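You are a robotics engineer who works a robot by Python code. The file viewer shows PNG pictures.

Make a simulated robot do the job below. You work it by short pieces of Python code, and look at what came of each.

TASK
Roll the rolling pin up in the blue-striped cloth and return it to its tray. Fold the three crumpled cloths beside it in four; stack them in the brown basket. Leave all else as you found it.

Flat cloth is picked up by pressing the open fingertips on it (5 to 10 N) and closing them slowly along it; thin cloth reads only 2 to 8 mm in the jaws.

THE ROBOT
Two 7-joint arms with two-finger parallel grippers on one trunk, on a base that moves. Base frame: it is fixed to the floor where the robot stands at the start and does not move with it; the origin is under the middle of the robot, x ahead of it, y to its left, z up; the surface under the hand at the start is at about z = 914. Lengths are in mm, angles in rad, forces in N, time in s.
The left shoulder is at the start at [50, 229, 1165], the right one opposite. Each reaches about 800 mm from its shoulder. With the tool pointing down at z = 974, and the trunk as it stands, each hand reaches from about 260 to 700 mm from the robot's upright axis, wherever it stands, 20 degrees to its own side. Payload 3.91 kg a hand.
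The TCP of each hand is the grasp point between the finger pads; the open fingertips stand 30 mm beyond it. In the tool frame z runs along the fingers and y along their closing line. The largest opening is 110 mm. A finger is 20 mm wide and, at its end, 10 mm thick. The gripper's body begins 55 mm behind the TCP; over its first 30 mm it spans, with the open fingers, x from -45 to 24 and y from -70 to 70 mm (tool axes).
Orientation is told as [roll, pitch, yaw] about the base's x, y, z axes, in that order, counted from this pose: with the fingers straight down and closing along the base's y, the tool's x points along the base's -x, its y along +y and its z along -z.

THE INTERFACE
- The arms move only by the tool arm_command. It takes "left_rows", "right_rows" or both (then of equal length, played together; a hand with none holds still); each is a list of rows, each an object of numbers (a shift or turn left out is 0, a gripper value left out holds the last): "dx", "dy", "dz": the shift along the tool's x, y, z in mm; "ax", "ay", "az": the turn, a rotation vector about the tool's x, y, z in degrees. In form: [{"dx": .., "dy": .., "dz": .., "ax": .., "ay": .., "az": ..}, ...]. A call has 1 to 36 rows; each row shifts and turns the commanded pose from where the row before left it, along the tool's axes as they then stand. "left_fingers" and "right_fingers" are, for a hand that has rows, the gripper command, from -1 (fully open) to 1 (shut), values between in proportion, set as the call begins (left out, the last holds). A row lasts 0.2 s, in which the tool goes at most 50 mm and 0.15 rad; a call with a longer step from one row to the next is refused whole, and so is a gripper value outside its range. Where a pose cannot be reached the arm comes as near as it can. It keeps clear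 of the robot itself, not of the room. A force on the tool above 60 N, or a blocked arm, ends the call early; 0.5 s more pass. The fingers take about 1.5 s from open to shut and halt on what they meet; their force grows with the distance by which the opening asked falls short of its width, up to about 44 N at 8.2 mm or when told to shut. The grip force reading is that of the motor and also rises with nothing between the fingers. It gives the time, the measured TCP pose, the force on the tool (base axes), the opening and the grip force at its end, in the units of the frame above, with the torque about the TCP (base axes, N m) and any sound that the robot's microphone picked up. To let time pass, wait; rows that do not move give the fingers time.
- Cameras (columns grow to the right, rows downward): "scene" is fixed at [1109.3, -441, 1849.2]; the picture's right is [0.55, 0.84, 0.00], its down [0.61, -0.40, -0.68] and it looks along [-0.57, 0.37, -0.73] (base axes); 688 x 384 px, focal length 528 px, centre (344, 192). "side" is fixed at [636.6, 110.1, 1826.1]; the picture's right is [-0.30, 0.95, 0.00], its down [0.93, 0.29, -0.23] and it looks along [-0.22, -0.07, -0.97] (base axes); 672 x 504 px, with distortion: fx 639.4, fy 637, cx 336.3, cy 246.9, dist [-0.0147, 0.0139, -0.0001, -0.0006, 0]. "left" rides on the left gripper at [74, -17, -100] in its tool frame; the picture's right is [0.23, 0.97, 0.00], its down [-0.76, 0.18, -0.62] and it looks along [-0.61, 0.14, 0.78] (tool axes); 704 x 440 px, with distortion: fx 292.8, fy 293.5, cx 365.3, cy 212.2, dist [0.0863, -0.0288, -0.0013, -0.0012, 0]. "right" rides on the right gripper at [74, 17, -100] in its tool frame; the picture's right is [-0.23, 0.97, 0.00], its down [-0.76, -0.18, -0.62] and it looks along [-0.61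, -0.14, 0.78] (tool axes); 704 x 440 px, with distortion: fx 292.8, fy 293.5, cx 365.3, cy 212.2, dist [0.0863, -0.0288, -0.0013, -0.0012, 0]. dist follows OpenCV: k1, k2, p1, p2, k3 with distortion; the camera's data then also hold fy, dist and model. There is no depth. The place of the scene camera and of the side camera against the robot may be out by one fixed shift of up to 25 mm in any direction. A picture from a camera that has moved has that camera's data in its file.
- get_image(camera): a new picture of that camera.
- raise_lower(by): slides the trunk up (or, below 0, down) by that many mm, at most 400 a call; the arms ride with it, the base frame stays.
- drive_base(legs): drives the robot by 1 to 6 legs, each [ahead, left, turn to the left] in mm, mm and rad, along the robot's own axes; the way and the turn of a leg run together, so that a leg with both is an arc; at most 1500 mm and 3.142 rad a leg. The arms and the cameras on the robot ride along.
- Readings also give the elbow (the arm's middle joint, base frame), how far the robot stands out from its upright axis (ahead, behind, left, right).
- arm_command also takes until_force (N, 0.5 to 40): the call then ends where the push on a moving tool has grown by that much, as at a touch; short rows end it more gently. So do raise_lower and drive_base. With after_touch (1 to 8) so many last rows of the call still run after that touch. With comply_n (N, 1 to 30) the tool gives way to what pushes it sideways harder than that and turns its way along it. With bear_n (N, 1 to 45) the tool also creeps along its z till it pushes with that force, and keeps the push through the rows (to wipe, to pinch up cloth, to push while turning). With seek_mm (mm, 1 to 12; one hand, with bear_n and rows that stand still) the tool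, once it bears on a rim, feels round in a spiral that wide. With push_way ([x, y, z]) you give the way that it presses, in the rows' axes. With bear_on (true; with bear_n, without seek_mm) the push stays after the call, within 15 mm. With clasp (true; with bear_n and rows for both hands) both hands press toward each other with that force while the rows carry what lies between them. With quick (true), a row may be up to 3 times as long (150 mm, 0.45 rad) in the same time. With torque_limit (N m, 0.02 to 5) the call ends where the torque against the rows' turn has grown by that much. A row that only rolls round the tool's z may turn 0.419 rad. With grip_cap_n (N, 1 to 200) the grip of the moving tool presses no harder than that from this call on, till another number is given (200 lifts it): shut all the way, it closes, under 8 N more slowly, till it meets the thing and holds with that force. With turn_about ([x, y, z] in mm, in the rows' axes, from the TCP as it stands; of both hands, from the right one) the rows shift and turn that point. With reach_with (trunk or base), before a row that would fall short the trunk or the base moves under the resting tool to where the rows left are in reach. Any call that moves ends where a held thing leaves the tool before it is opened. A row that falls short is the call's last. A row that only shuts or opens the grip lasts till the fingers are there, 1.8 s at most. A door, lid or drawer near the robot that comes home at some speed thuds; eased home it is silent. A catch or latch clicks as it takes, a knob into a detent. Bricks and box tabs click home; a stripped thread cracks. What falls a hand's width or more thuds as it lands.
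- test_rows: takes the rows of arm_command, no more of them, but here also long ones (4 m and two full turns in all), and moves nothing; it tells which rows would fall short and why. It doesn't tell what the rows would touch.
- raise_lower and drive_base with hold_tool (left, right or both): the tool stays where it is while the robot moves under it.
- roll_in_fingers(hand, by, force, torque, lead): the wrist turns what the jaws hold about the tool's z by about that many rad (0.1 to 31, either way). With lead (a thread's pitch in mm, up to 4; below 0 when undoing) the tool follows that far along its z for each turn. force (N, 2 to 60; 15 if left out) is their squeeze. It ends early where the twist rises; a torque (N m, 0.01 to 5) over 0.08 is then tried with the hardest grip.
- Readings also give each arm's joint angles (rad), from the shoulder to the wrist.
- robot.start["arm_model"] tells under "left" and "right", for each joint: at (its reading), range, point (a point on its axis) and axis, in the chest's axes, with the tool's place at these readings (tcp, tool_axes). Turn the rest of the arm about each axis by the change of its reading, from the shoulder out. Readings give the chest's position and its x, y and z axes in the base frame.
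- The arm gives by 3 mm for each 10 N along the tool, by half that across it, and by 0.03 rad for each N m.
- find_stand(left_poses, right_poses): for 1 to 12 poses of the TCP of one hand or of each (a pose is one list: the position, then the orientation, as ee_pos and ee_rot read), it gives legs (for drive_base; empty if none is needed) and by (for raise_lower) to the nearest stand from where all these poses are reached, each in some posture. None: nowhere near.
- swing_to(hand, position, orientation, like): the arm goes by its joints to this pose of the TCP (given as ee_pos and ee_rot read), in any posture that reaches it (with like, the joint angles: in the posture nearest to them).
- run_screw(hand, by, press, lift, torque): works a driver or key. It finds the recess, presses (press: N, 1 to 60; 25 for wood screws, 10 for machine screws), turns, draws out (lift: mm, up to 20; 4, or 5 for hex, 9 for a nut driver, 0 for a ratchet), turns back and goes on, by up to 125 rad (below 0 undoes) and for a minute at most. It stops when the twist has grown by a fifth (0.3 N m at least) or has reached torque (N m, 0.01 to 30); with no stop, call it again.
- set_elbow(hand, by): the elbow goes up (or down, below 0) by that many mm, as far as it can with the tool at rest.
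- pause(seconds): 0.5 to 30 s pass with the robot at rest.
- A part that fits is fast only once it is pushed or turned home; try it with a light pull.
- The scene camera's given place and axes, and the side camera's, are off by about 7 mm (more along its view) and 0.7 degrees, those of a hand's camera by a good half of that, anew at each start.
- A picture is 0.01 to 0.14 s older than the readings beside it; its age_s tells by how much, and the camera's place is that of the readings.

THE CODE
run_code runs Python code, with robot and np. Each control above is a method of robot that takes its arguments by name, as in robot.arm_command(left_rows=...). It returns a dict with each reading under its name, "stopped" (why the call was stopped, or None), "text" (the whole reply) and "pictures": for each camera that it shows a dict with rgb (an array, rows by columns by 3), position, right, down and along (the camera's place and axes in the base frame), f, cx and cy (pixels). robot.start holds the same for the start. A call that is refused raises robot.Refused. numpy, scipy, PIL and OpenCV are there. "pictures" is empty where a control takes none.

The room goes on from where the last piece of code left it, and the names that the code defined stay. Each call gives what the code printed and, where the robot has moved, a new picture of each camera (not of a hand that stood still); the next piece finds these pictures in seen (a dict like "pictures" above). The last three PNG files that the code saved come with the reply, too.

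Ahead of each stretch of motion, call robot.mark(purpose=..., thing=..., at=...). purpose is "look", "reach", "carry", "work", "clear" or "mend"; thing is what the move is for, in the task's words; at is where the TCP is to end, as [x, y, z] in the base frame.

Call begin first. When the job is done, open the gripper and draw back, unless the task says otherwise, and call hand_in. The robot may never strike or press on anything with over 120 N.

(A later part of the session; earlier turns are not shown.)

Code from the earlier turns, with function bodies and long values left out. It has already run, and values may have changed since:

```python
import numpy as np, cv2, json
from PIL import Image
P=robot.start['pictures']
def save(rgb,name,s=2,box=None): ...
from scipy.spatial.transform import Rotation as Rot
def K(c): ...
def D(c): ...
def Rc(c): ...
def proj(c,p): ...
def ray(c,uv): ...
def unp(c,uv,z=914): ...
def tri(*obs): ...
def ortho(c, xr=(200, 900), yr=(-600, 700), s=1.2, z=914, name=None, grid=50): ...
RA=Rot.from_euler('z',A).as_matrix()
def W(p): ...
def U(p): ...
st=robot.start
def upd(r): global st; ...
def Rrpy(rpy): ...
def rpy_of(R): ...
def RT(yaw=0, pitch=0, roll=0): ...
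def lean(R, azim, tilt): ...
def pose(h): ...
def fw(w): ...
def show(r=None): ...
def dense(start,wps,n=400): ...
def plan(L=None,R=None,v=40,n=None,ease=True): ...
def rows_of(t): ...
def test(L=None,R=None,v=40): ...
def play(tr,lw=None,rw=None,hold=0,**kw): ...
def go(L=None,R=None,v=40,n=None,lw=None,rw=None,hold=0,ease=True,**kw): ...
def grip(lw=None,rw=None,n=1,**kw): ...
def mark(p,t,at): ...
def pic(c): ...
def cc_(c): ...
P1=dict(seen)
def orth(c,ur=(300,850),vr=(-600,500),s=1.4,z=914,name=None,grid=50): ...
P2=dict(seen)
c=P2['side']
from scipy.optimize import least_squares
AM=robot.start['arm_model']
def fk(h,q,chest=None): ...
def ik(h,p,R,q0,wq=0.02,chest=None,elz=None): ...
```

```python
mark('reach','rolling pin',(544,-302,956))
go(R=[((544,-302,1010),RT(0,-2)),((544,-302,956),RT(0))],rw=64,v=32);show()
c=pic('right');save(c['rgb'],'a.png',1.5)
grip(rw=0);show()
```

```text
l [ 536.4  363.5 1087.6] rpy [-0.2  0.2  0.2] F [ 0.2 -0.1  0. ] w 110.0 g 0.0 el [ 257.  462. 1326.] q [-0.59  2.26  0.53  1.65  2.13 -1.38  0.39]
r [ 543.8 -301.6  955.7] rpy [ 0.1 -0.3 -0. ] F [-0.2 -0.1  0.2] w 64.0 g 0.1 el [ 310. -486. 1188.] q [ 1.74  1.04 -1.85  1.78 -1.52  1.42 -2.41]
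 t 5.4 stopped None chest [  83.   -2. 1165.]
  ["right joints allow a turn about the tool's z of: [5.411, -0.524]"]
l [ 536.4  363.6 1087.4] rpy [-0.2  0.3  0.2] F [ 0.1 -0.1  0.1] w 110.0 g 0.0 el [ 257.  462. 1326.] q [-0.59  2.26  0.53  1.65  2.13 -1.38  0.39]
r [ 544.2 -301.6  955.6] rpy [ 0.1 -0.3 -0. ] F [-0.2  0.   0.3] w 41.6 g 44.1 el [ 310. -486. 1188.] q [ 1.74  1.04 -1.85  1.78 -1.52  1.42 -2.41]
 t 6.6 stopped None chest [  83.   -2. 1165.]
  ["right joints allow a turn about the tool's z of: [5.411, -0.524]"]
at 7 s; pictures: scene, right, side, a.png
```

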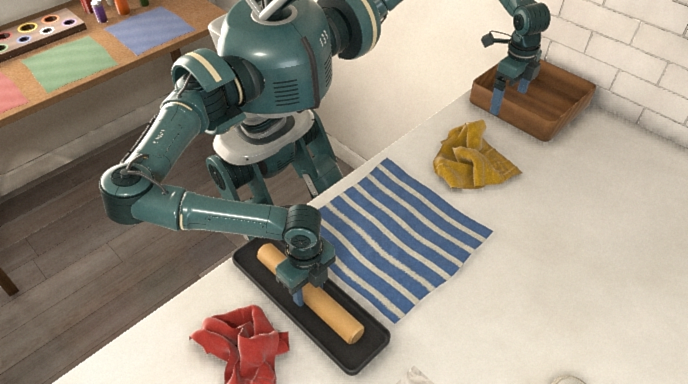

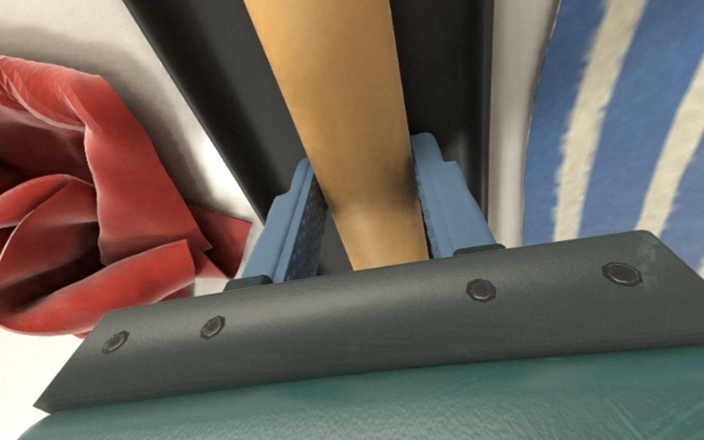

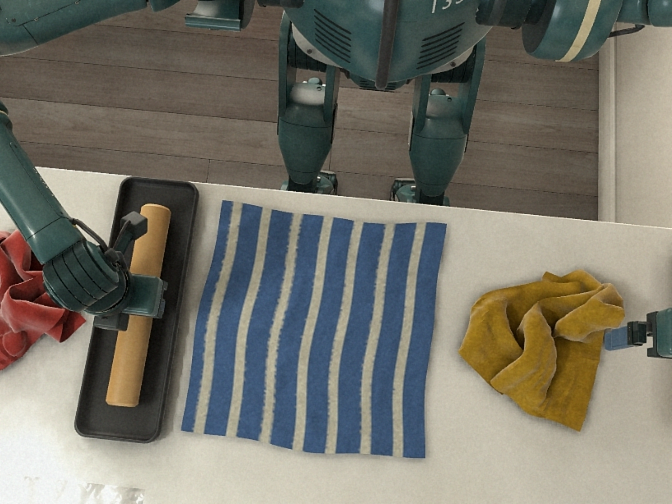

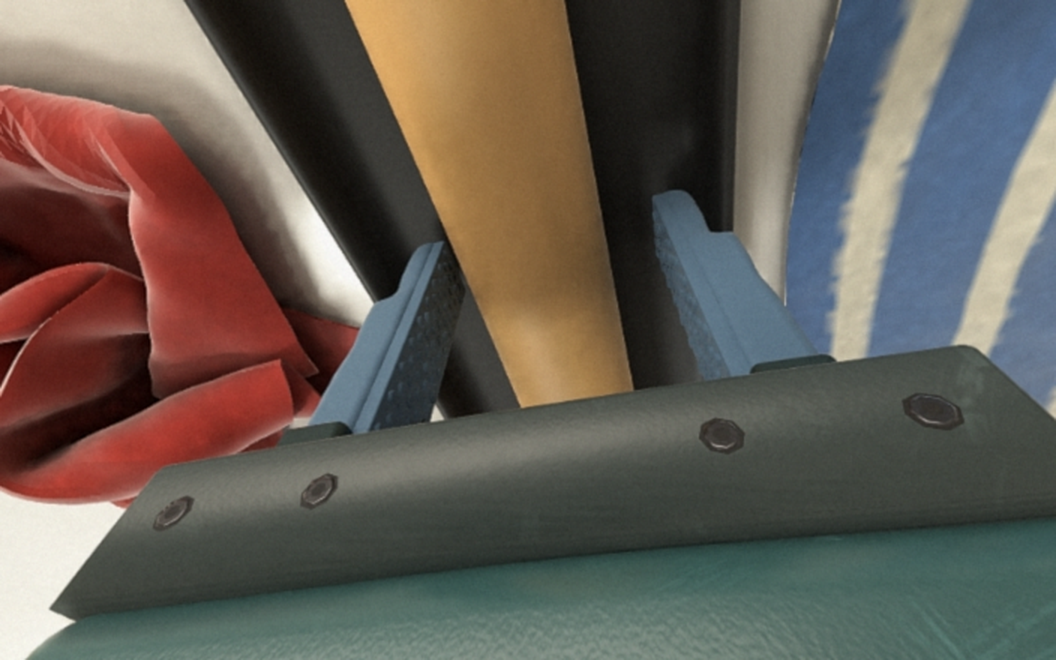

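```python
mark('carry','rolling pin',(546,-20,953))
go(R=[((544,-296,1000),None),((545,-160,1015),RT(0)),((546,-26,992),None),((546,-20,961),None)],v=38);show()
go(R=[((546,-20,945),None)],n=4,ease=False,until_force=3);show()
```

```text
l [ 536.7  363.6 1087.4] rpy [-0.2  0.3  0.2] F [ 0.2 -0.1  0. ] w 110.0 g 0.0 el [ 257.  462. 1326.] q [-0.59  2.26  0.53  1.65  2.13 -1.38  0.39]
r [545.9 -19.9 960.3] rpy [ 0.   0.1 -0.1] F [ 0.   0.1 -3. ] w 41.6 g 43.7 el [ 436. -296. 1197.] q [ 1.69  0.28 -1.77  1.56 -1.45  1.4  -1.88]
 t 9.4 stopped None chest [  83.   -2. 1165.]
  ["right joints allow a turn about the tool's z of: [5.236, -1.047]"]
l [ 536.5  363.6 1087.3] rpy [-0.2  0.3  0.2] F [ 0.3 -0.3  0.1] w 110.0 g 0.0 el [ 257.  462. 1326.] q [-0.59  2.26  0.53  1.65  2.13 -1.38  0.39]
r [546.3 -19.7 951.6] rpy [ 0.  -0.2 -0.1] F [-0.4 -0.1 -1.6] w 41.6 g 43.9 el [ 438. -295. 1193.] q [ 1.68  0.28 -1.78  1.56 -1.47  1.39 -1.88]
 t 10.8 stopped stopped in row 4 (right hand): the force on the tool changed by as much as was asked; the commanded pose now lies on the row's line, as far along as the tool got chest [  83.   -2. 1165.]
  ["right joints allow a turn about the tool's z of: [4.887, -1.047]", "stopped in row 4 (right hand): the force on the tool changed by as much as was asked; the commanded pose now lies on the row's line, as far along as the tool got"]
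at 11 s; pictures: scene, right, side
```

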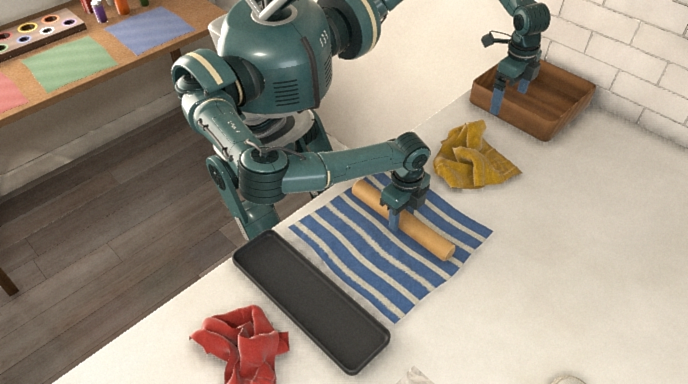

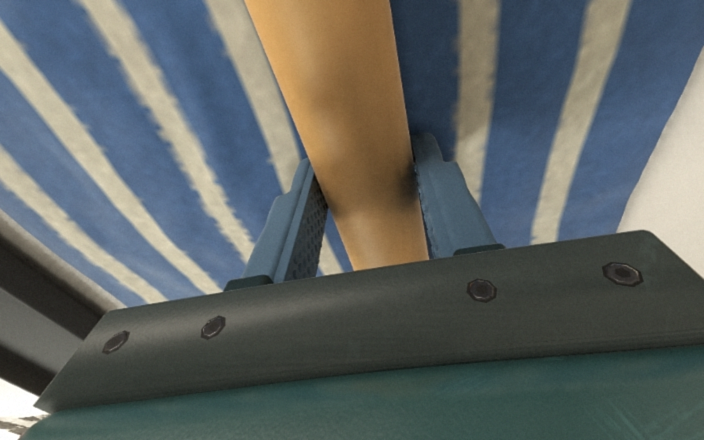

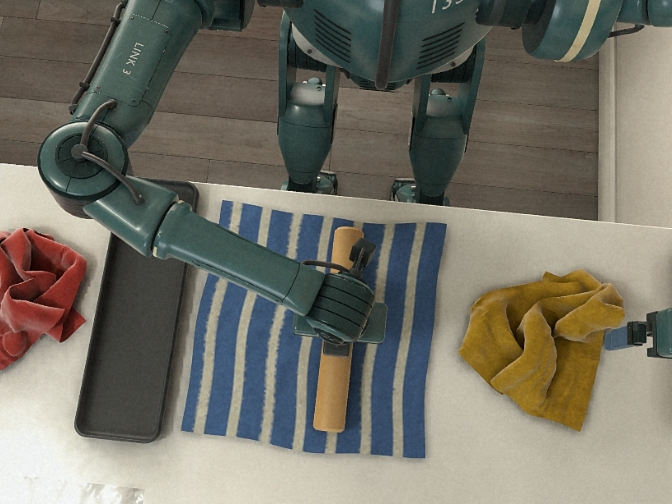

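```python
q0=np.array(st['left_joint angles'])
q1,*e=ik('left',np.array((645,110,1040)),RT(0),[1.8,0.6,-1.6,1.3,1.7,-1.5,0.7]);print(q1,e)
for s in np.linspace(0,1,9):
    p,R,pts=fk('left',q0+(q1-q0)*s);print(p.round(),R[:,2].round(2),pts[3].round())
for p in [(645,80,945),(645,20,1020),(645,-55,965),(630,-55,965)]:
    print(p,*ik('left',np.array(p),RT(0),q1))
for p in [(440,85,945),(440,20,1020),(440,-55,965)]:
    print(p,*ik('right',np.array(p),RT(0),st['right_joint angles']))
for elz in (1100,1150,1200):
  for p in [(545,20,970),(545,-200,960)]:
    print(p,*ik('left',np.array(p),lean(RT(-90),-90,68),q1,wq=0.002,elz=elz))
```

```text
[ 1.75  0.34 -1.66  1.17  1.73 -1.61  0.81] [0.0, 0.0, array([ 425.,  314., 1215.])]
[ 537.  364. 1088.] [-0. -0. -1.] [ 257.  461. 1326.]
[ 504.  471. 1091.] [ 0.08 -0.09 -0.99] [ 188.  505. 1292.]
[ 473.  521. 1047.] [ 0.14 -0.24 -0.96] [ 149.  531. 1229.]
[475. 510. 982.] [ 0.14 -0.41 -0.9 ] [ 151.  537. 1155.]
[510. 445. 933.] [ 0.09 -0.55 -0.83] [ 194.  524. 1096.]
[558. 350. 918.] [-0.03 -0.6  -0.8 ] [ 264.  492. 1069.]
[599. 248. 939.] [-0.13 -0.52 -0.84] [ 339.  444. 1084.]
[626. 165. 981.] [-0.14 -0.31 -0.94] [ 399.  383. 1138.]
[ 645.  110. 1041.] [ 0.01  0.   -1.  ] [ 425.  315. 1216.]
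(645, 80, 945) [ 1.6   0.27 -1.72  1.14  1.65 -1.45  0.86] 0.0 0.0 [ 435.  292. 1169.]
(645, 20, 1020) [ 1.71  0.09 -1.66  0.99  1.73 -1.58  0.88] 0.0 0.0 [ 439.  239. 1205.]
(645, -55, 965) [ 1.6  -0.17 -1.7   0.7   1.69 -1.51  0.86] 0.0 0.0 [ 434.  158. 1171.]
(630, -55, 965) [ 1.61 -0.12 -1.7   0.84  1.69 -1.5   0.94] 0.0 0.0 [ 437.  175. 1174.]
(440, 85, 945) [ 1.67  0.01 -1.76  1.67 -1.48  1.37 -1.49] 0.0 0.0 [ 443. -210. 1193.]
(440, 20, 1020) [ 1.83  0.23 -1.68  1.86 -1.34  1.46 -1.53] 0.0 0.0 [ 432. -279. 1240.]
(440, -55, 965) [ 1.74  0.47 -1.78  2.04 -1.49  1.38 -1.58] 0.0 0.0 [ 418. -350. 1210.]
(545, 20, 970) [ 1.3   0.75 -1.6   1.7   2.5  -0.62 -1.34] 0.0 0.0 [ 361.  426. 1100.]
(545, -200, 960) [ 1.37  0.12 -1.73  1.34  2.45 -0.35 -1.13] 0.0 0.0 [ 434.  247. 1100.]
(545, 20, 970) [ 1.47  0.73 -1.82  1.7   2.78 -0.56 -1.54] 0.0 0.0 [ 371.  423. 1134.]
(545, -200, 960) [ 1.45  0.1  -1.85  1.34  2.78 -0.3  -1.37] 0.1 0.0 [ 438.  242. 1123.]
(545, 20, 970) [ 1.47  0.73 -1.82  1.7   2.78 -0.56 -1.54] 0.1 0.001 [ 371.  423. 1135.]
(545, -200, 960) [ 1.46  0.1  -1.85  1.34  2.78 -0.3  -1.37] 0.2 0.001 [ 439.  242. 1123.]
at 11 s; pictures: none, as the robot has not moved
```

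```python
mark('clear','rolling pin',(440,84,975))
grip(rw=54)
go(R=[((546,-20,1000),None),((490,45,1010),RT(0)),((440,82,965),RT(0))],v=36);show()
mark('reach','blue-striped cloth',(635,110,1090))
def swing(h,p,R,like=None):
    kw={} if like is None else dict(like=[float(x) for x in like])
    return upd(robot.swing_to(hand=h,position=W(p).tolist(),orientation=rpy_of(RA@R).tolist(),**kw))
q1,*e=ik('left',np.array((635,130,1090)),RT(0),q1)
try:
    swing('left',(635,130,1090),RT(0),q1);show()
except robot.Refused as ex: print(ex)
```

```text
l [ 536.6  363.6 1087.5] rpy [-0.2  0.2  0.2] F [ 0.1 -0.2  0. ] w 110.0 g 0.0 el [ 257.  462. 1326.] q [-0.59  2.26  0.53  1.65  2.13 -1.38  0.39]
r [439.5  82.3 964.9] rpy [-0.2  0.2 -0. ] F [ 0.3 -0.1 -0.1] w 53.6 g 0.1 el [ 442. -213. 1207.] q [ 1.72  0.02 -1.74  1.68 -1.44  1.39 -1.5 ]
 t 13.5 stopped None chest [  83.   -2. 1165.]
  ["right joints allow a turn about the tool's z of: [4.887, -1.396]"]
l [ 634.8  129.8 1089.8] rpy [ 0.  -0.1 -0.1] F [ 0.1 -0.2  0. ] w 110.0 g 0.1 el [ 417.  331. 1228.] q [ 1.79  0.39 -1.56  1.2   1.73 -1.73  0.81]
r [439.9  82.2 965.1] rpy [-0.2  0.2 -0.1] F [ 0.2  0.2 -0.2] w 53.6 g 0.0 el [ 442. -214. 1208.] q [ 1.72  0.02 -1.74  1.68 -1.43  1.39 -1.5 ]
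 t 18.5 stopped None chest [  83.   -2. 1164.]
at 18 s; pictures: scene, right, left, side
```

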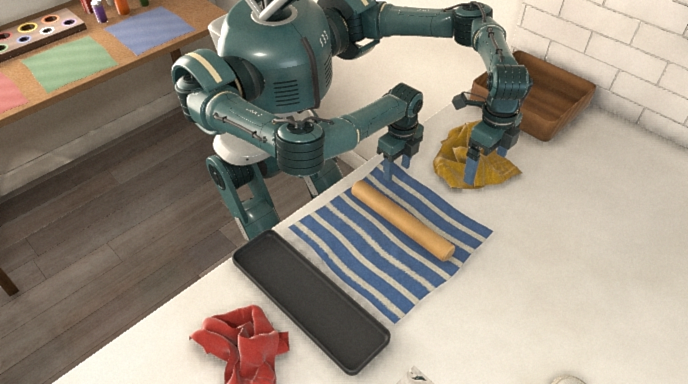

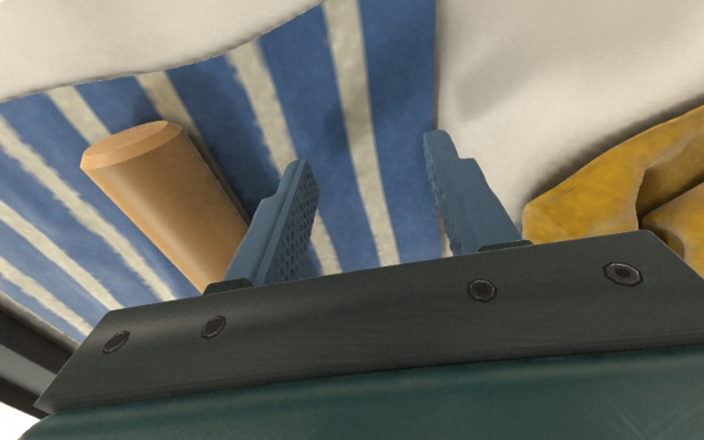

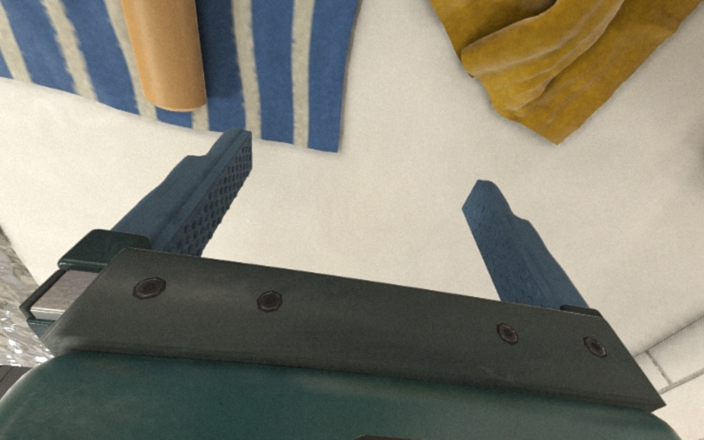

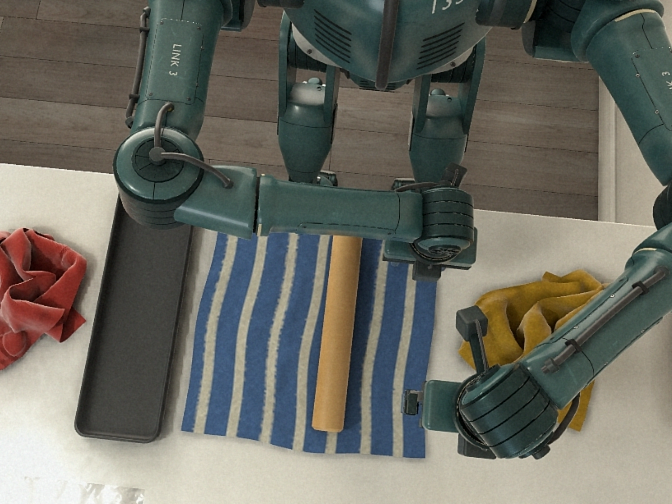

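```python
P3=dict(seen)
print(U(unp(P3['right'],[(436,2),(436,60),(436,120),(445,250)],916)).round(1))
print(U(unp(P3['left'],[(360,2),(347,60),(343,110),(339,152)],916)).round(1))
print(tri((P3['left'],(339,152)),(P3['side'],(1062/2.5,1144/2.5))))
print('pin',U(unp(P3['side'],[(313,427),(345,430),(333,240),(361,240)],937)).round(1))
test(L=[((645,76,945),RT(0)),((645,40,1000),None),((645,-20,1015),None),((645,-70,965),None)],R=[((440,82,945),RT(0)),((440,40,1000),None),((440,-20,1015),None),((440,-70,965),None)])
```

```text
[[382.4 125.4 916. ]
 [403.4 124.  916. ]
 [431.2 122.1 916. ]
 [529.5 120.8 916. ]]
[[580.5 113.7 916. ]
 [619.8 111.2 916. ]
 [660.8 115.2 916. ]
 [703.5 118.7 916. ]]
(array([676.4, 253.9, 896.1]), [2.6, 2.6])
pin [[ 6.859e+02 -4.370e+01  9.370e+02]
 [ 6.852e+02 -7.000e-01  9.370e+02]
 [ 4.252e+02 -4.480e+01  9.370e+02]
 [ 4.209e+02 -4.900e+00  9.370e+02]]
every row is in reach
at 18 s; pictures: scene, side
```

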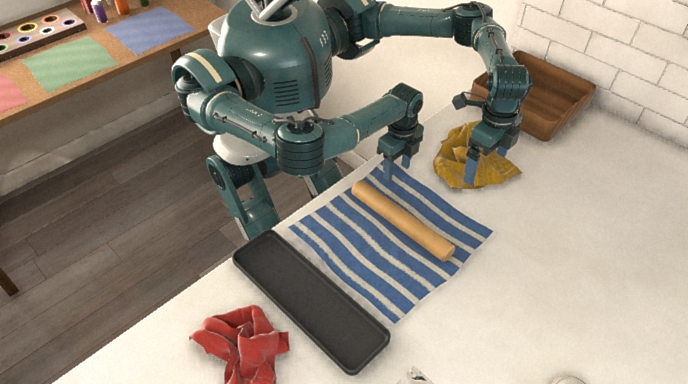

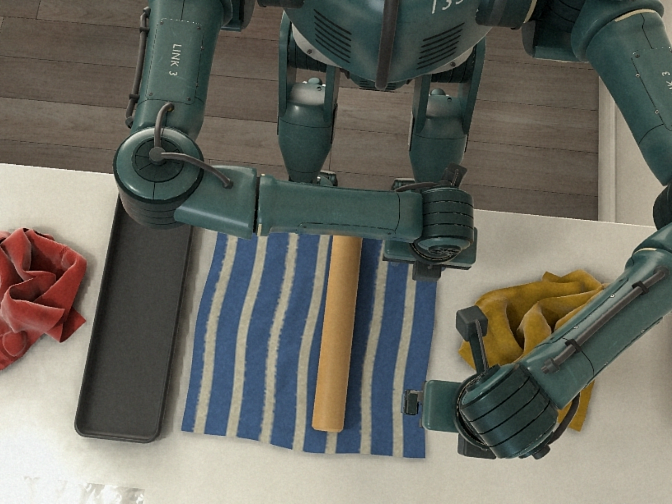

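```python
def tipsview(c,h,s_,box,scale=6):
    p=np.array(s_[h+'_ee_pos']);R=Rrpy(s_[h+'_ee_rot']);w=s_[h+'_width']
    im=np.array(Image.fromarray(c['rgb']).crop(box).resize(((box[2]-box[0])*scale,(box[3]-box[1])*scale),Image.BICUBIC))
    for sy in(-1,1):
        for x in(-10,10):
            for y,z in((w/2,30),(w/2+10,30),(w/2,0),(w/2,-30)):
                uv=proj(c,p+R@np.array([x,sy*y,z]))[0]
                cv2.circle(im,(int((uv[0]+.5-box[0])*scale),int((uv[1]+.5-box[1])*scale)),4,(255,0,0) if z==30 else (0,255,0),-1)
    return im
Image.fromarray(tipsview(P3['left'],'left',st,(190,110,540,280),5)).save('a.png')
Image.fromarray(tipsview(P3['right'],'right',st,(220,110,520,280),5)).save('b.png')
Image.fromarray(tipsview(P['right'],'right',robot.start,(190,100,560,280),5)).save('c.png')
```

```text
at 18 s; pictures: a.png, b.png, c.png
```

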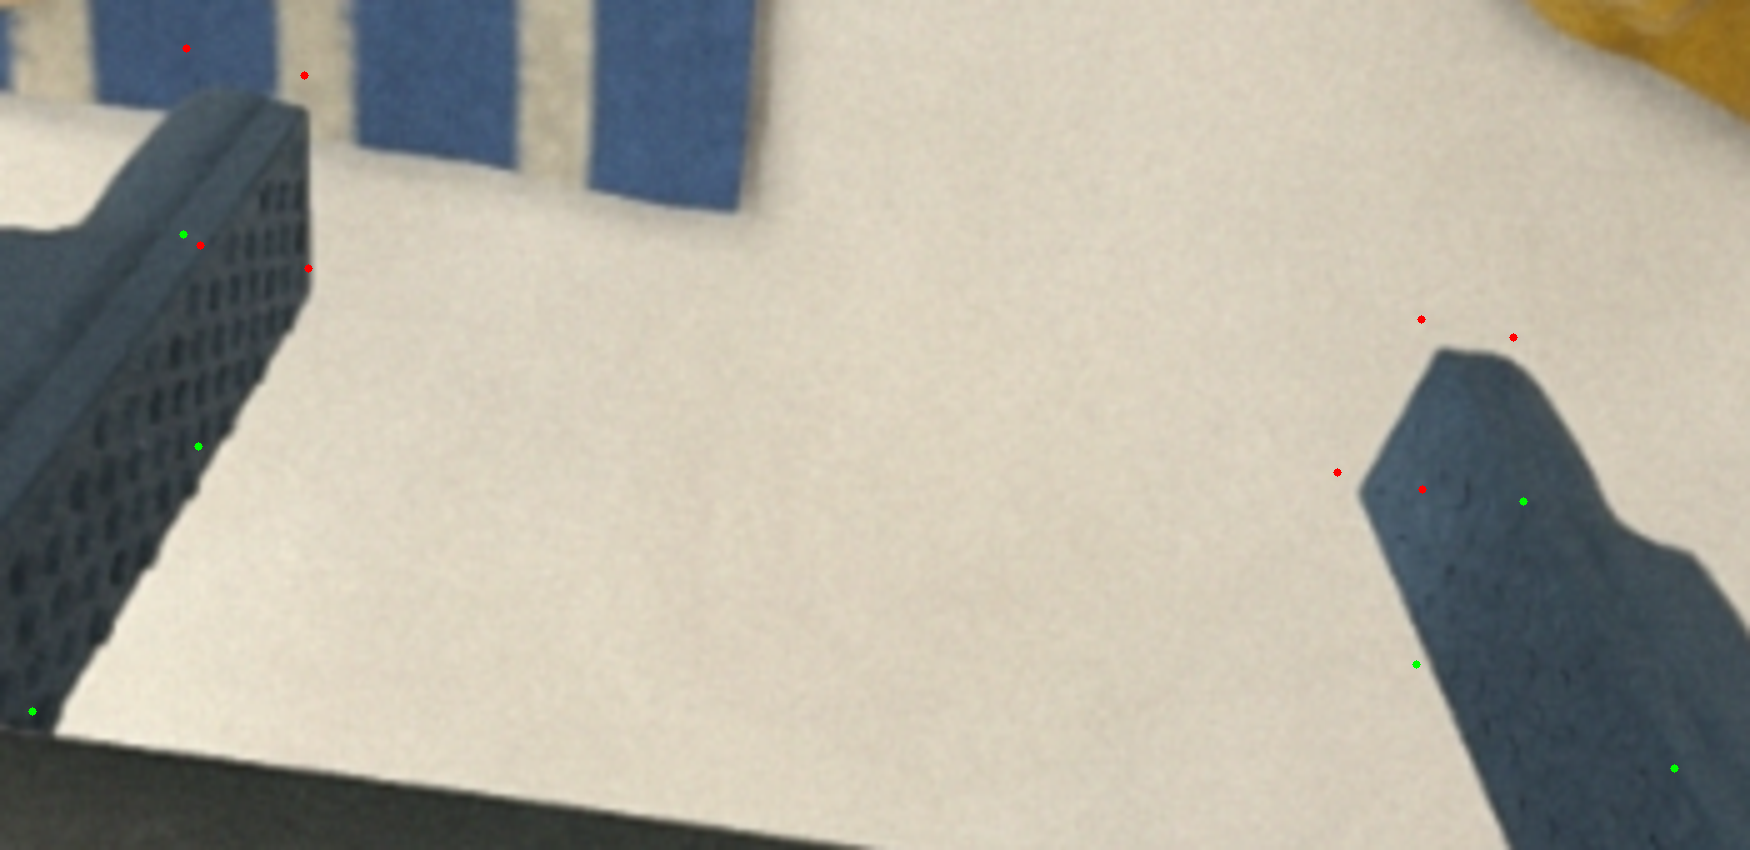

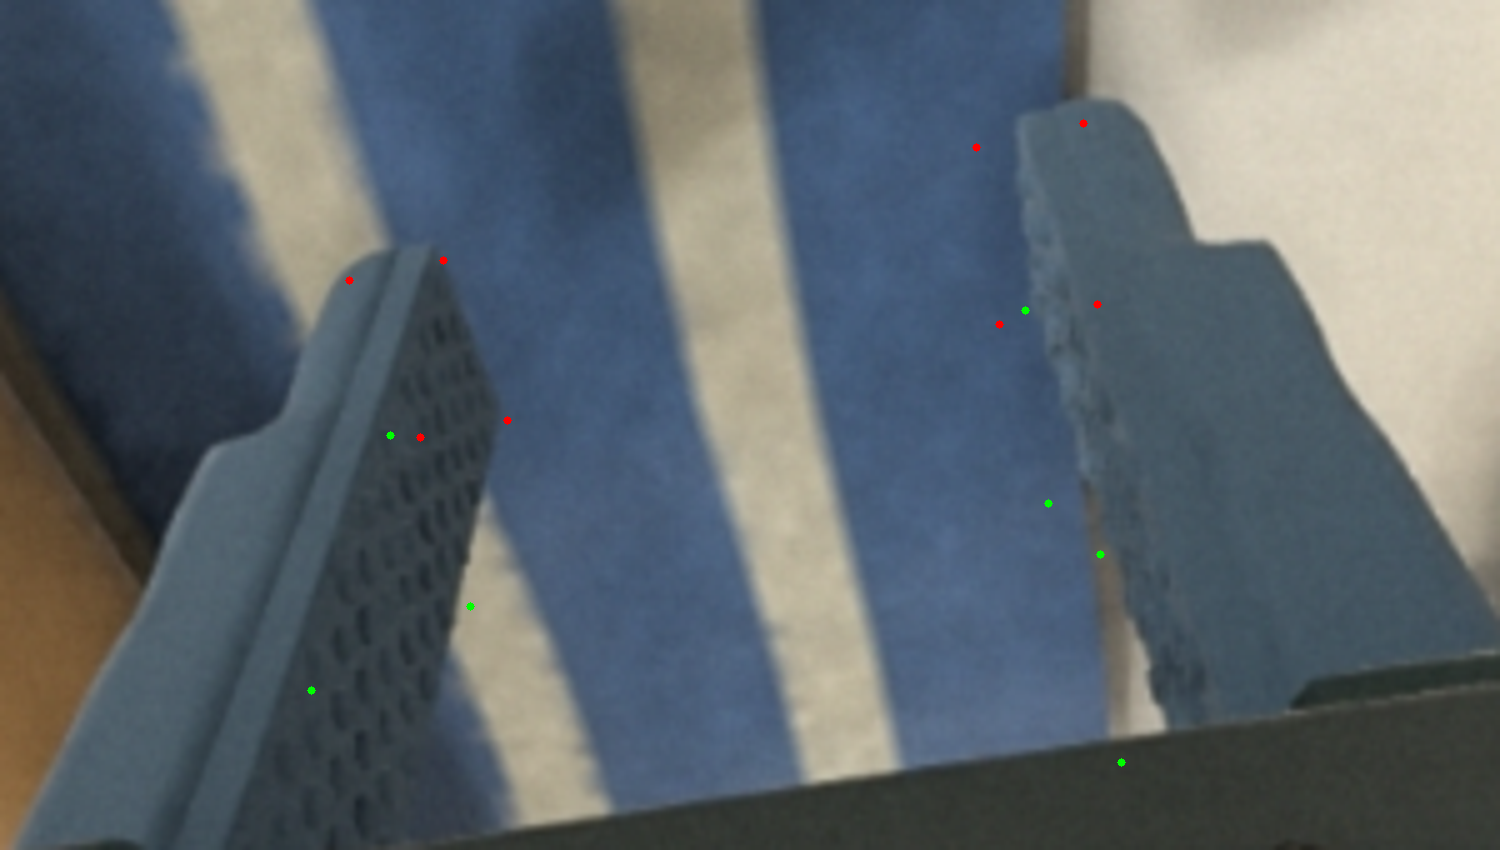

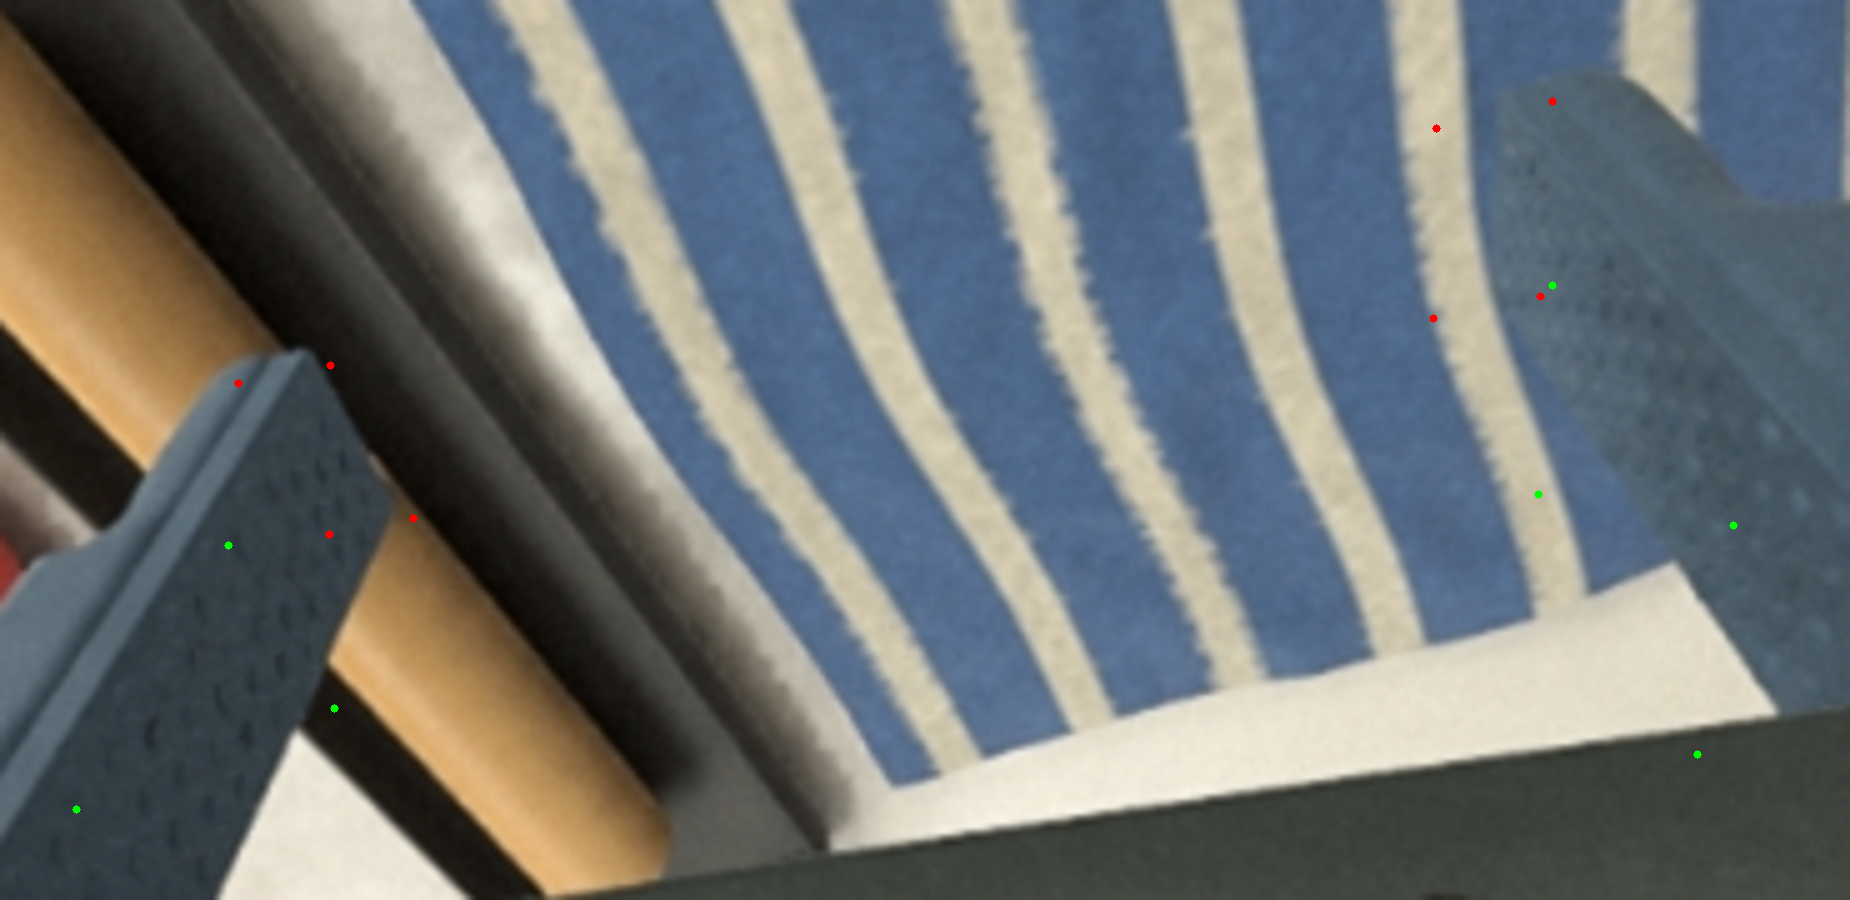

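```python
CAL={k:np.zeros(6) for k in('side','scene','left','right')}
def fix(c,k,x=None):
    x=CAL[k] if x is None else x
    R=Rc(c); d=dict(c); d['position']=np.array(c['position'])+x[:3]@R
    Rn=Rot.from_rotvec(x[3:]).as_matrix().T@R; d['right'],d['down'],d['along']=Rn; return d
e=lambda x,y,s,b=(0,0):(x/s-.5+b[0],y/s-.5+b[1])
S0=robot.start; S3=st
def tp(s_,h,q): return np.array(s_[h+'_ee_pos'])+Rrpy(s_[h+'_ee_rot'])@np.array(q)
known=[('left',P3['left'],tp(S3,'left',q),e(*uv,5,(190,110))) for q,uv in[((10,-55,30),(307,108)),((-10,-55,30),(311,293)),((10,55,30),(1440,348)),((-10,55,30),(1359,491))]]
known+=[('right',P3['right'],tp(S3,'right',q),e(*uv,5,(220,110))) for q,uv in[((10,-26.8,30),(433,245)),((-10,-26.8,30),(499,405)),((10,26.8,30),(1018,117))]]
known+=[('right',P['right'],tp(S0,'right',q),e(*uv,5,(190,100))) for q,uv in[((10,-55,30),(304,348)),((-10,-55,30),(392,498)),((10,55,30),(1497,95)),((-10,55,30),(1494,292))]]
feats=[[('side',P['side'],e(1117,559,2.5)),('scene',P['scene'],e(968,394,2.5))],
 [('side',P['side'],e(1062,1144,2.5)),('scene',P['scene'],e(1233,578,2.5)),('left',P['left'],e(553,550,2.3)),('left',P1['left'],(99,187)),('left',P3['left'],e(738,212,5,(190,110)))],
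 [('side',P['side'],e(453,1076,2.5)),('scene',P['scene'],e(989,809,2.5)),('right',P['right'],e(895,787,5,(190,100)))],
 [('side',P['side'],(222,200.5)),('scene',P['scene'],e(721,568,2.5)),('right',P['right'],e(503,73,2.2))],
 [('side',P['side'],e(1451,1078,2.5)),('scene',P['scene'],e(1306,432,2.5)),('left',P['left'],e(949,477,2.3)),('left',P1['left'],(307,183)),('left',P3['left'],(557,144))],
 [('side',P['side'],e(215,802,2.5)),('scene',P['scene'],e(721,829,2.5)),('right',P2['right'],e(640,174,2.2))],
 [('side',P['side'],e(361,1224,2.5)),('scene',P['scene'],e(1033,915,2.5)),('right',P2['right'],e(951,443,2.2))]]
X0=[tri(*[(c,uv) for k,c,uv in f])[0] for f in feats]
ks=list(CAL)
def res(x):
    cal={k:x[6*i:6*i+6] for i,k in enumerate(ks)};X=x[24:].reshape(-1,3);r=[]
    for k,c,p,uv in known: r+=list((proj(fix(c,k,cal[k]),p)[0]-uv)/1.0)
    for f,p in zip(feats,X):
        for k,c,uv in f: r+=list((proj(fix(c,k,cal[k]),p)[0]-uv)/(0.7 if k in('side','scene') else 2.0))
    for k in ks:
        r+=list(cal[k][:3]/(10 if k in('side','scene') else 3))+list(cal[k][3:]/(0.009 if k in('side','scene') else 0.005))
    r+=list((X[:4,2]-916)/1.5)
    return np.array(r)
s=least_squares(res,np.r_[np.zeros(24),np.ravel(X0)],x_scale='jac')
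for i,k in enumerate(ks): CAL[k]=s.x[6*i:6*i+6];print(k,CAL[k][:3].round(1),np.degrees(CAL[k][3:]).round(2))
print(U(s.x[24:].reshape(-1,3)).round(1));print(res(s.x).round(1))
def cam(c,k): return cc_(fix(c,k))
def snap(): return {k:cam(pic(k),k) for k in CAL}
print(unp(cam(P3['right'],'right'),[(436,2),(436,60),(436,120),(445,250)],916).round(1))
print(unp(cam(P3['left'],'left'),[(360,2),(347,60),(343,110),(339,152)],916).round(1))
print('pin',unp(cam(P3['side'],'side'),[(313,427),(345,430),(333,240),(361,240)],937).round(1))
np.set_printoptions(suppress=True,linewidth=170)
```

```text
side [ 5.2 -1.9  6.9] [-0.05 -0.16 -0.53]
scene [4.8 2.2 0.1] [-0.13 -0.24 -0.6 ]
left [-0.9 -3.4  2. ] [-0.23 -0.08  0.03]
right [-0.9  0.7 10. ] [ 0.12 -0.12 -0.27]
[[ 374.3  119.2  915.8]
 [ 705.   114.9  915.1]
 [ 708.6 -217.2  916.7]
 [ 377.8 -212.5  916.4]
 [ 647.   323.3  915.1]
 [ 576.3 -377.9  916.1]
 [ 789.8 -254.8  913.8]]
[ 0.4 -1.2  0.3  0.2  0.2 -0.7 -1.   1.3  0.7 -1.6  1.2  1.  -1.5 -0.4
  0.1 -0.7  0.7  2.3  0.2 -1.  -1.   1.3 -0.   0.3 -0.3 -0.4  0.  -0.6
 -0.3  0.   0.9  0.7 -0.2  0.4 -0.5  1.   0.5  0.4 -0.6  0.3 -0.5 -0.2
  0.5  0.1 -0.1  0.5 -0.6  0.1  0.1 -0.1  0.2  0.1  0.5  0.1 -0.5  0.1
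 -0.2 -0.2 -0.5  0.3  0.1 -0.3  0.3 -0.8 -0.5 -0.3  0.9 -0.2 -0.1 -1.
  0.5 -0.2  0.7 -0.1 -0.3 -1.   0.5  0.2  0.  -0.3 -0.5 -1.2 -0.3 -1.1
  0.7 -0.8 -0.3  0.1 -0.3  0.2  3.3  0.4 -0.4 -0.9 -0.1 -0.6  0.4  0.3]
[[387.5 121.2 916. ]
 [407.4 119.9 916. ]
 [433.8 118.2 916. ]
 [526.8 117.2 916. ]]
[[580.2 112.5 916. ]
 [619.  110.  916. ]
 [659.5 113.8 916. ]
 [701.8 117.3 916. ]]
pin [[682.7 -38.7 937. ]
 [681.7   4.1 937. ]
 [423.9 -42.2 937. ]
 [419.4  -2.7 937. ]]
at 18 s; pictures: none, as the robot has not moved
```

```python
def show(r=None):
    r=r or st
    for h in('left','right'):
        p=U(r[h+'_ee_pos']);R=RA.T@Rrpy(r[h+'_ee_rot'])
        print(h[0],p.round(1),'rpy',np.degrees(rpy_of(R)).round(1),'F',U(r[h+'_force']).round(1),'w',r[h+'_width'],'g',r[h+'_finger_force'],'el',U(r[h+'_elbow']).round(),'q',np.round(r[h+'_joint angles'],2))
    known=('time_s','left_','right_','trunk travel','robot x','stands out','chest ','left joints allow','right joints allow')
    ex=[l for l in r['text'].split('\n') if not l.startswith(known)]
    print(' t',r['time_s'],'chest',U(r['chest position']).round(),ex or '')
def still(hs,n=2,**kw):
    for h in hs: kw[h+'_rows']=[{'dz':0}]*n
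    return upd(robot.arm_command(**kw))
mark('reach','blue-striped cloth',(645,83,945))
go(L=[((645,86,990),RT(0)),((645,83,950),RT(0))],R=[((440,87,958),RT(0)),((440,89,950),RT(0))],lw=40,rw=40,v=34);show()
still(('left','right'),3,bear_n=6);show()
```

```text
l [645.3  83.1 949.7] rpy [-0.1  0.3  0.1] F [ 0.2 -0.4  0.2] w 40.3 g 0.1 el [ 434.  296. 1161.] q [ 1.57  0.28 -1.65  1.14  1.6  -1.5   0.85]
r [440.   88.6 950.4] rpy [-0.2  0.2 -0. ] F [0.1 0.1 0.1] w 39.6 g 0.1 el [ 442. -205. 1199.] q [ 1.7  -0.01 -1.77  1.65 -1.46  1.37 -1.5 ]
 t 20.3 chest [  83.   -2. 1164.] 
l [645.4  82.7 945.9] rpy [ 0.1  0.1 -0.1] F [-0.7  0.   5.8] w 40.3 g 0.5 el [ 434.  295. 1158.] q [ 1.56  0.27 -1.65  1.13  1.6  -1.5   0.85]
r [439.2  88.4 944.7] rpy [0.  0.  0.2] F [ 1.  -0.1  2.6] w 39.6 g 0.2 el [ 442. -206. 1196.] q [ 1.69 -0.01 -1.78  1.66 -1.47  1.36 -1.5 ]
 t 21.5 chest [  82.   -2. 1164.]
at 22 s; pictures: scene, right, left, side
```

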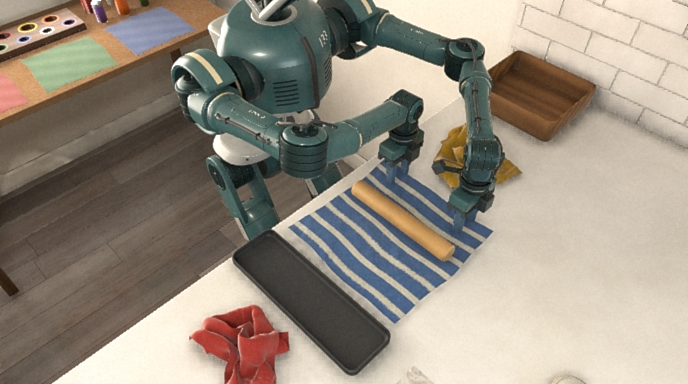

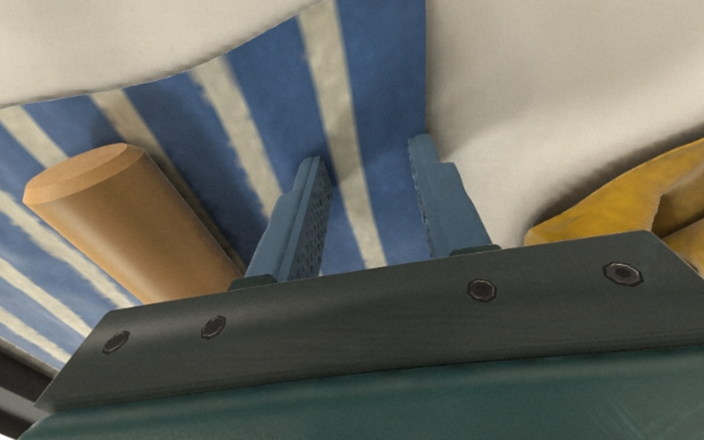

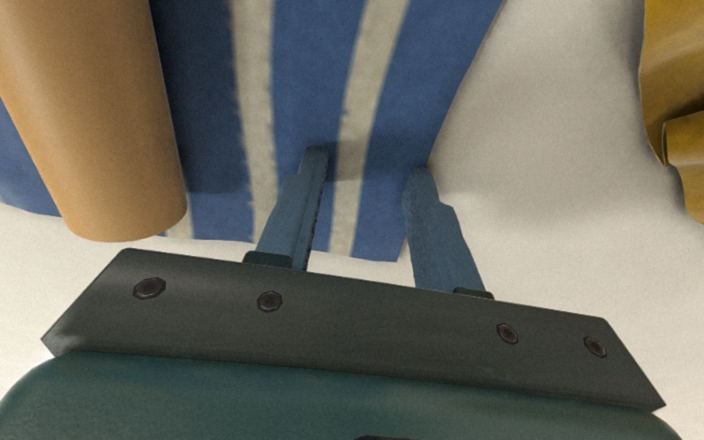

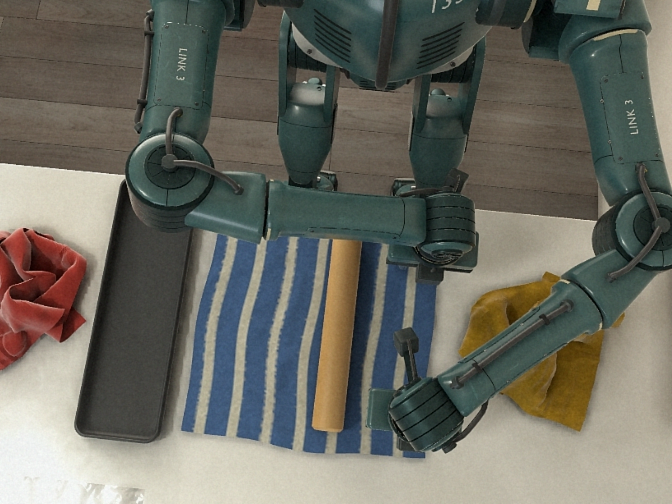

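```python
mark('work','blue-striped cloth',(645,68,945))
still(('left','right'),2,bear_n=7);show()
rows=[{'dy':-4}]*4+[{'dy':0}]*2
upd(robot.arm_command(left_rows=rows,right_rows=rows,left_fingers=1,right_fingers=1,bear_n=7,grip_cap_n=20));show()
```

```text
l [645.3  82.6 945.8] rpy [ 0.1  0.1 -0. ] F [-0.5  0.4  7.1] w 40.4 g 0.1 el [ 434.  295. 1158.] q [ 1.56  0.27 -1.65  1.13  1.59 -1.5   0.85]
r [439.2  88.4 944.4] rpy [ 0.2 -0.2  0.2] F [ 0.6 -0.9  6.9] w 39.5 g 0.1 el [ 443. -207. 1196.] q [ 1.69 -0.01 -1.78  1.66 -1.47  1.35 -1.49]
 t 22.1 chest [  82.   -2. 1164.] 
l [643.9  66.3 945.9] rpy [ 0.3  0.1 -0.1] F [-1.9 -0.8  5.8] w 2.3 g 21.6 el [ 437.  282. 1157.] q [ 1.56  0.23 -1.64  1.11  1.59 -1.5   0.87]
r [439.8  72.4 944.3] rpy [ 0.4 -0.3  0.4] F [ 0.7 -0.9  9.4] w 2.0 g 43.6 el [ 444. -223. 1197.] q [ 1.69  0.04 -1.78  1.71 -1.48  1.35 -1.5 ]
 t 24.3 chest [  82.   -2. 1164.]
at 24 s; pictures: scene, right, left, side
```

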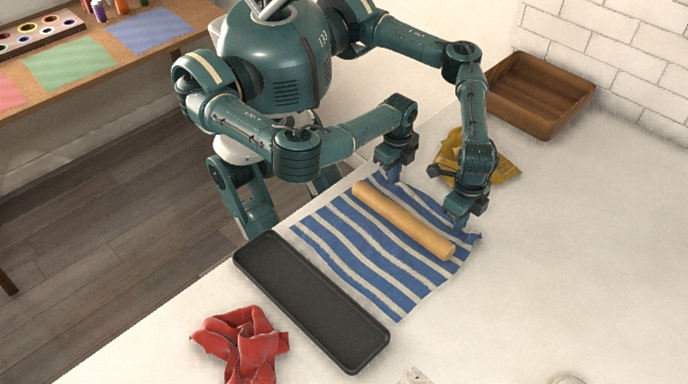

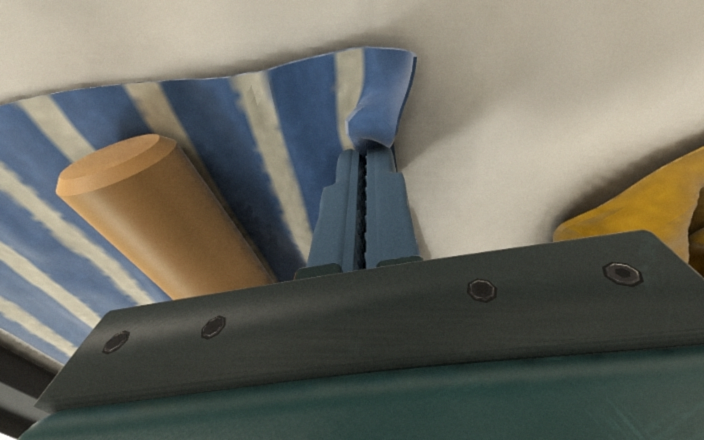

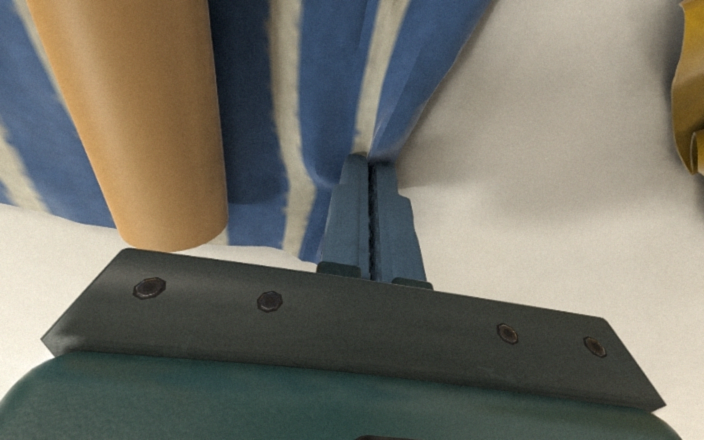

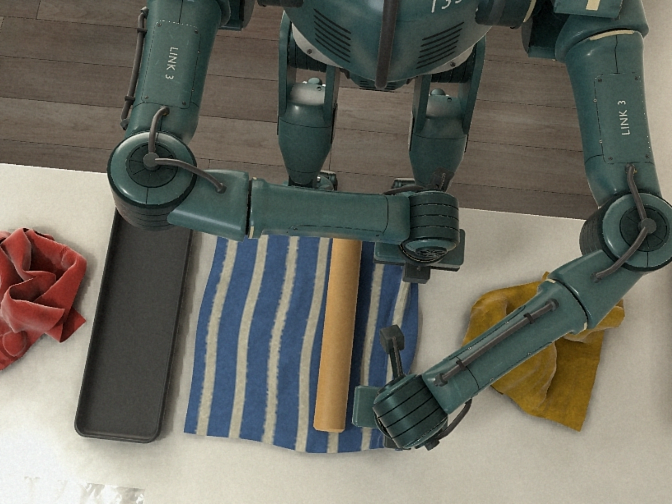

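```python
mark('work','blue-striped cloth',(644,-66,989))
pl=[(50,987),(8,1010),(-22,1003),(-44,994),(-66,989)]
go(L=[((644,v,z),RT(0)) for v,z in pl],R=[((440,v+d,z+1),RT(0)) for (v,z),d in zip(pl,(4,0,-3,-5,-5))],v=16);show()
```

```text
l [644.8 -66.  989. ] rpy [-0.3  0.   0.4] F [-1.8 -1.4  6.1] w 2.3 g 21.5 el [ 431.  145. 1174.] q [ 1.61 -0.21 -1.59  0.63  1.62 -1.58  0.85]
r [440.2 -70.7 987.6] rpy [-0.2  0.3 -0.2] F [0.6 0.2 0.3] w 2.2 g 23.2 el [ 408. -366. 1219.] q [ 1.78  0.52 -1.75  2.07 -1.44  1.42 -1.61]
 t 27.6 chest [  82.   -2. 1164.]
at 28 s; pictures: scene, right, left, side
```

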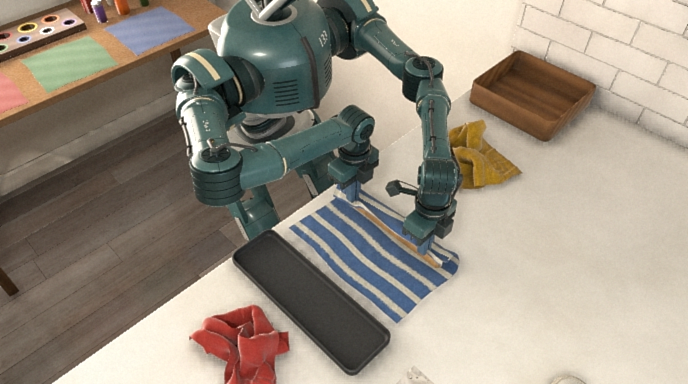

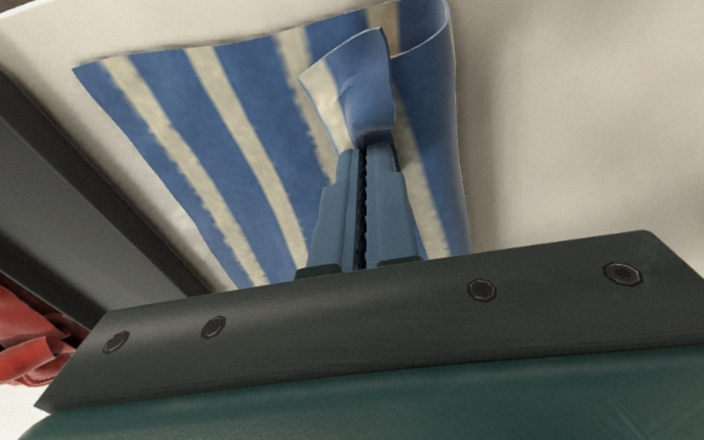

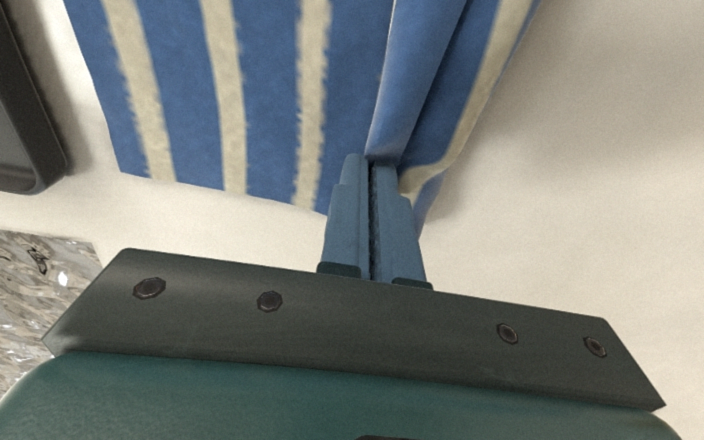

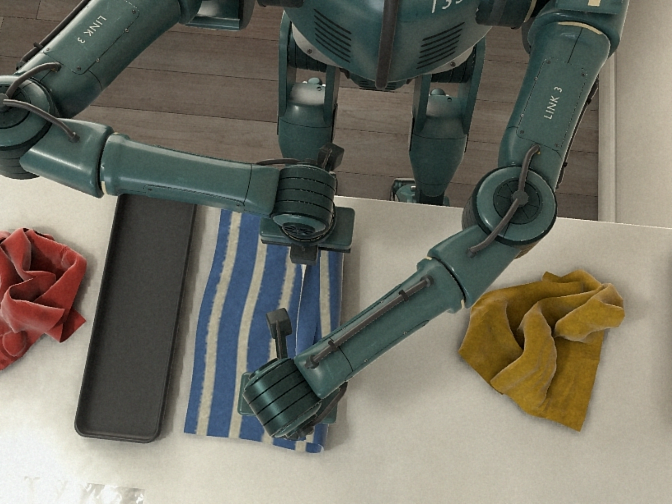

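```python
V=snap()
def crop(c,box,s,name): save(c['rgb'],name,s,box)
crop(V['scene'],(270,150,500,340),6,'a.png')
ortho(V['side'],(340,760),(-280,100),2.5,935,'b.png');
crop(V['right'],(200,0,560,290),4,'c.png')
```

```text
at 28 s; pictures: a.png, b.png, c.png
```

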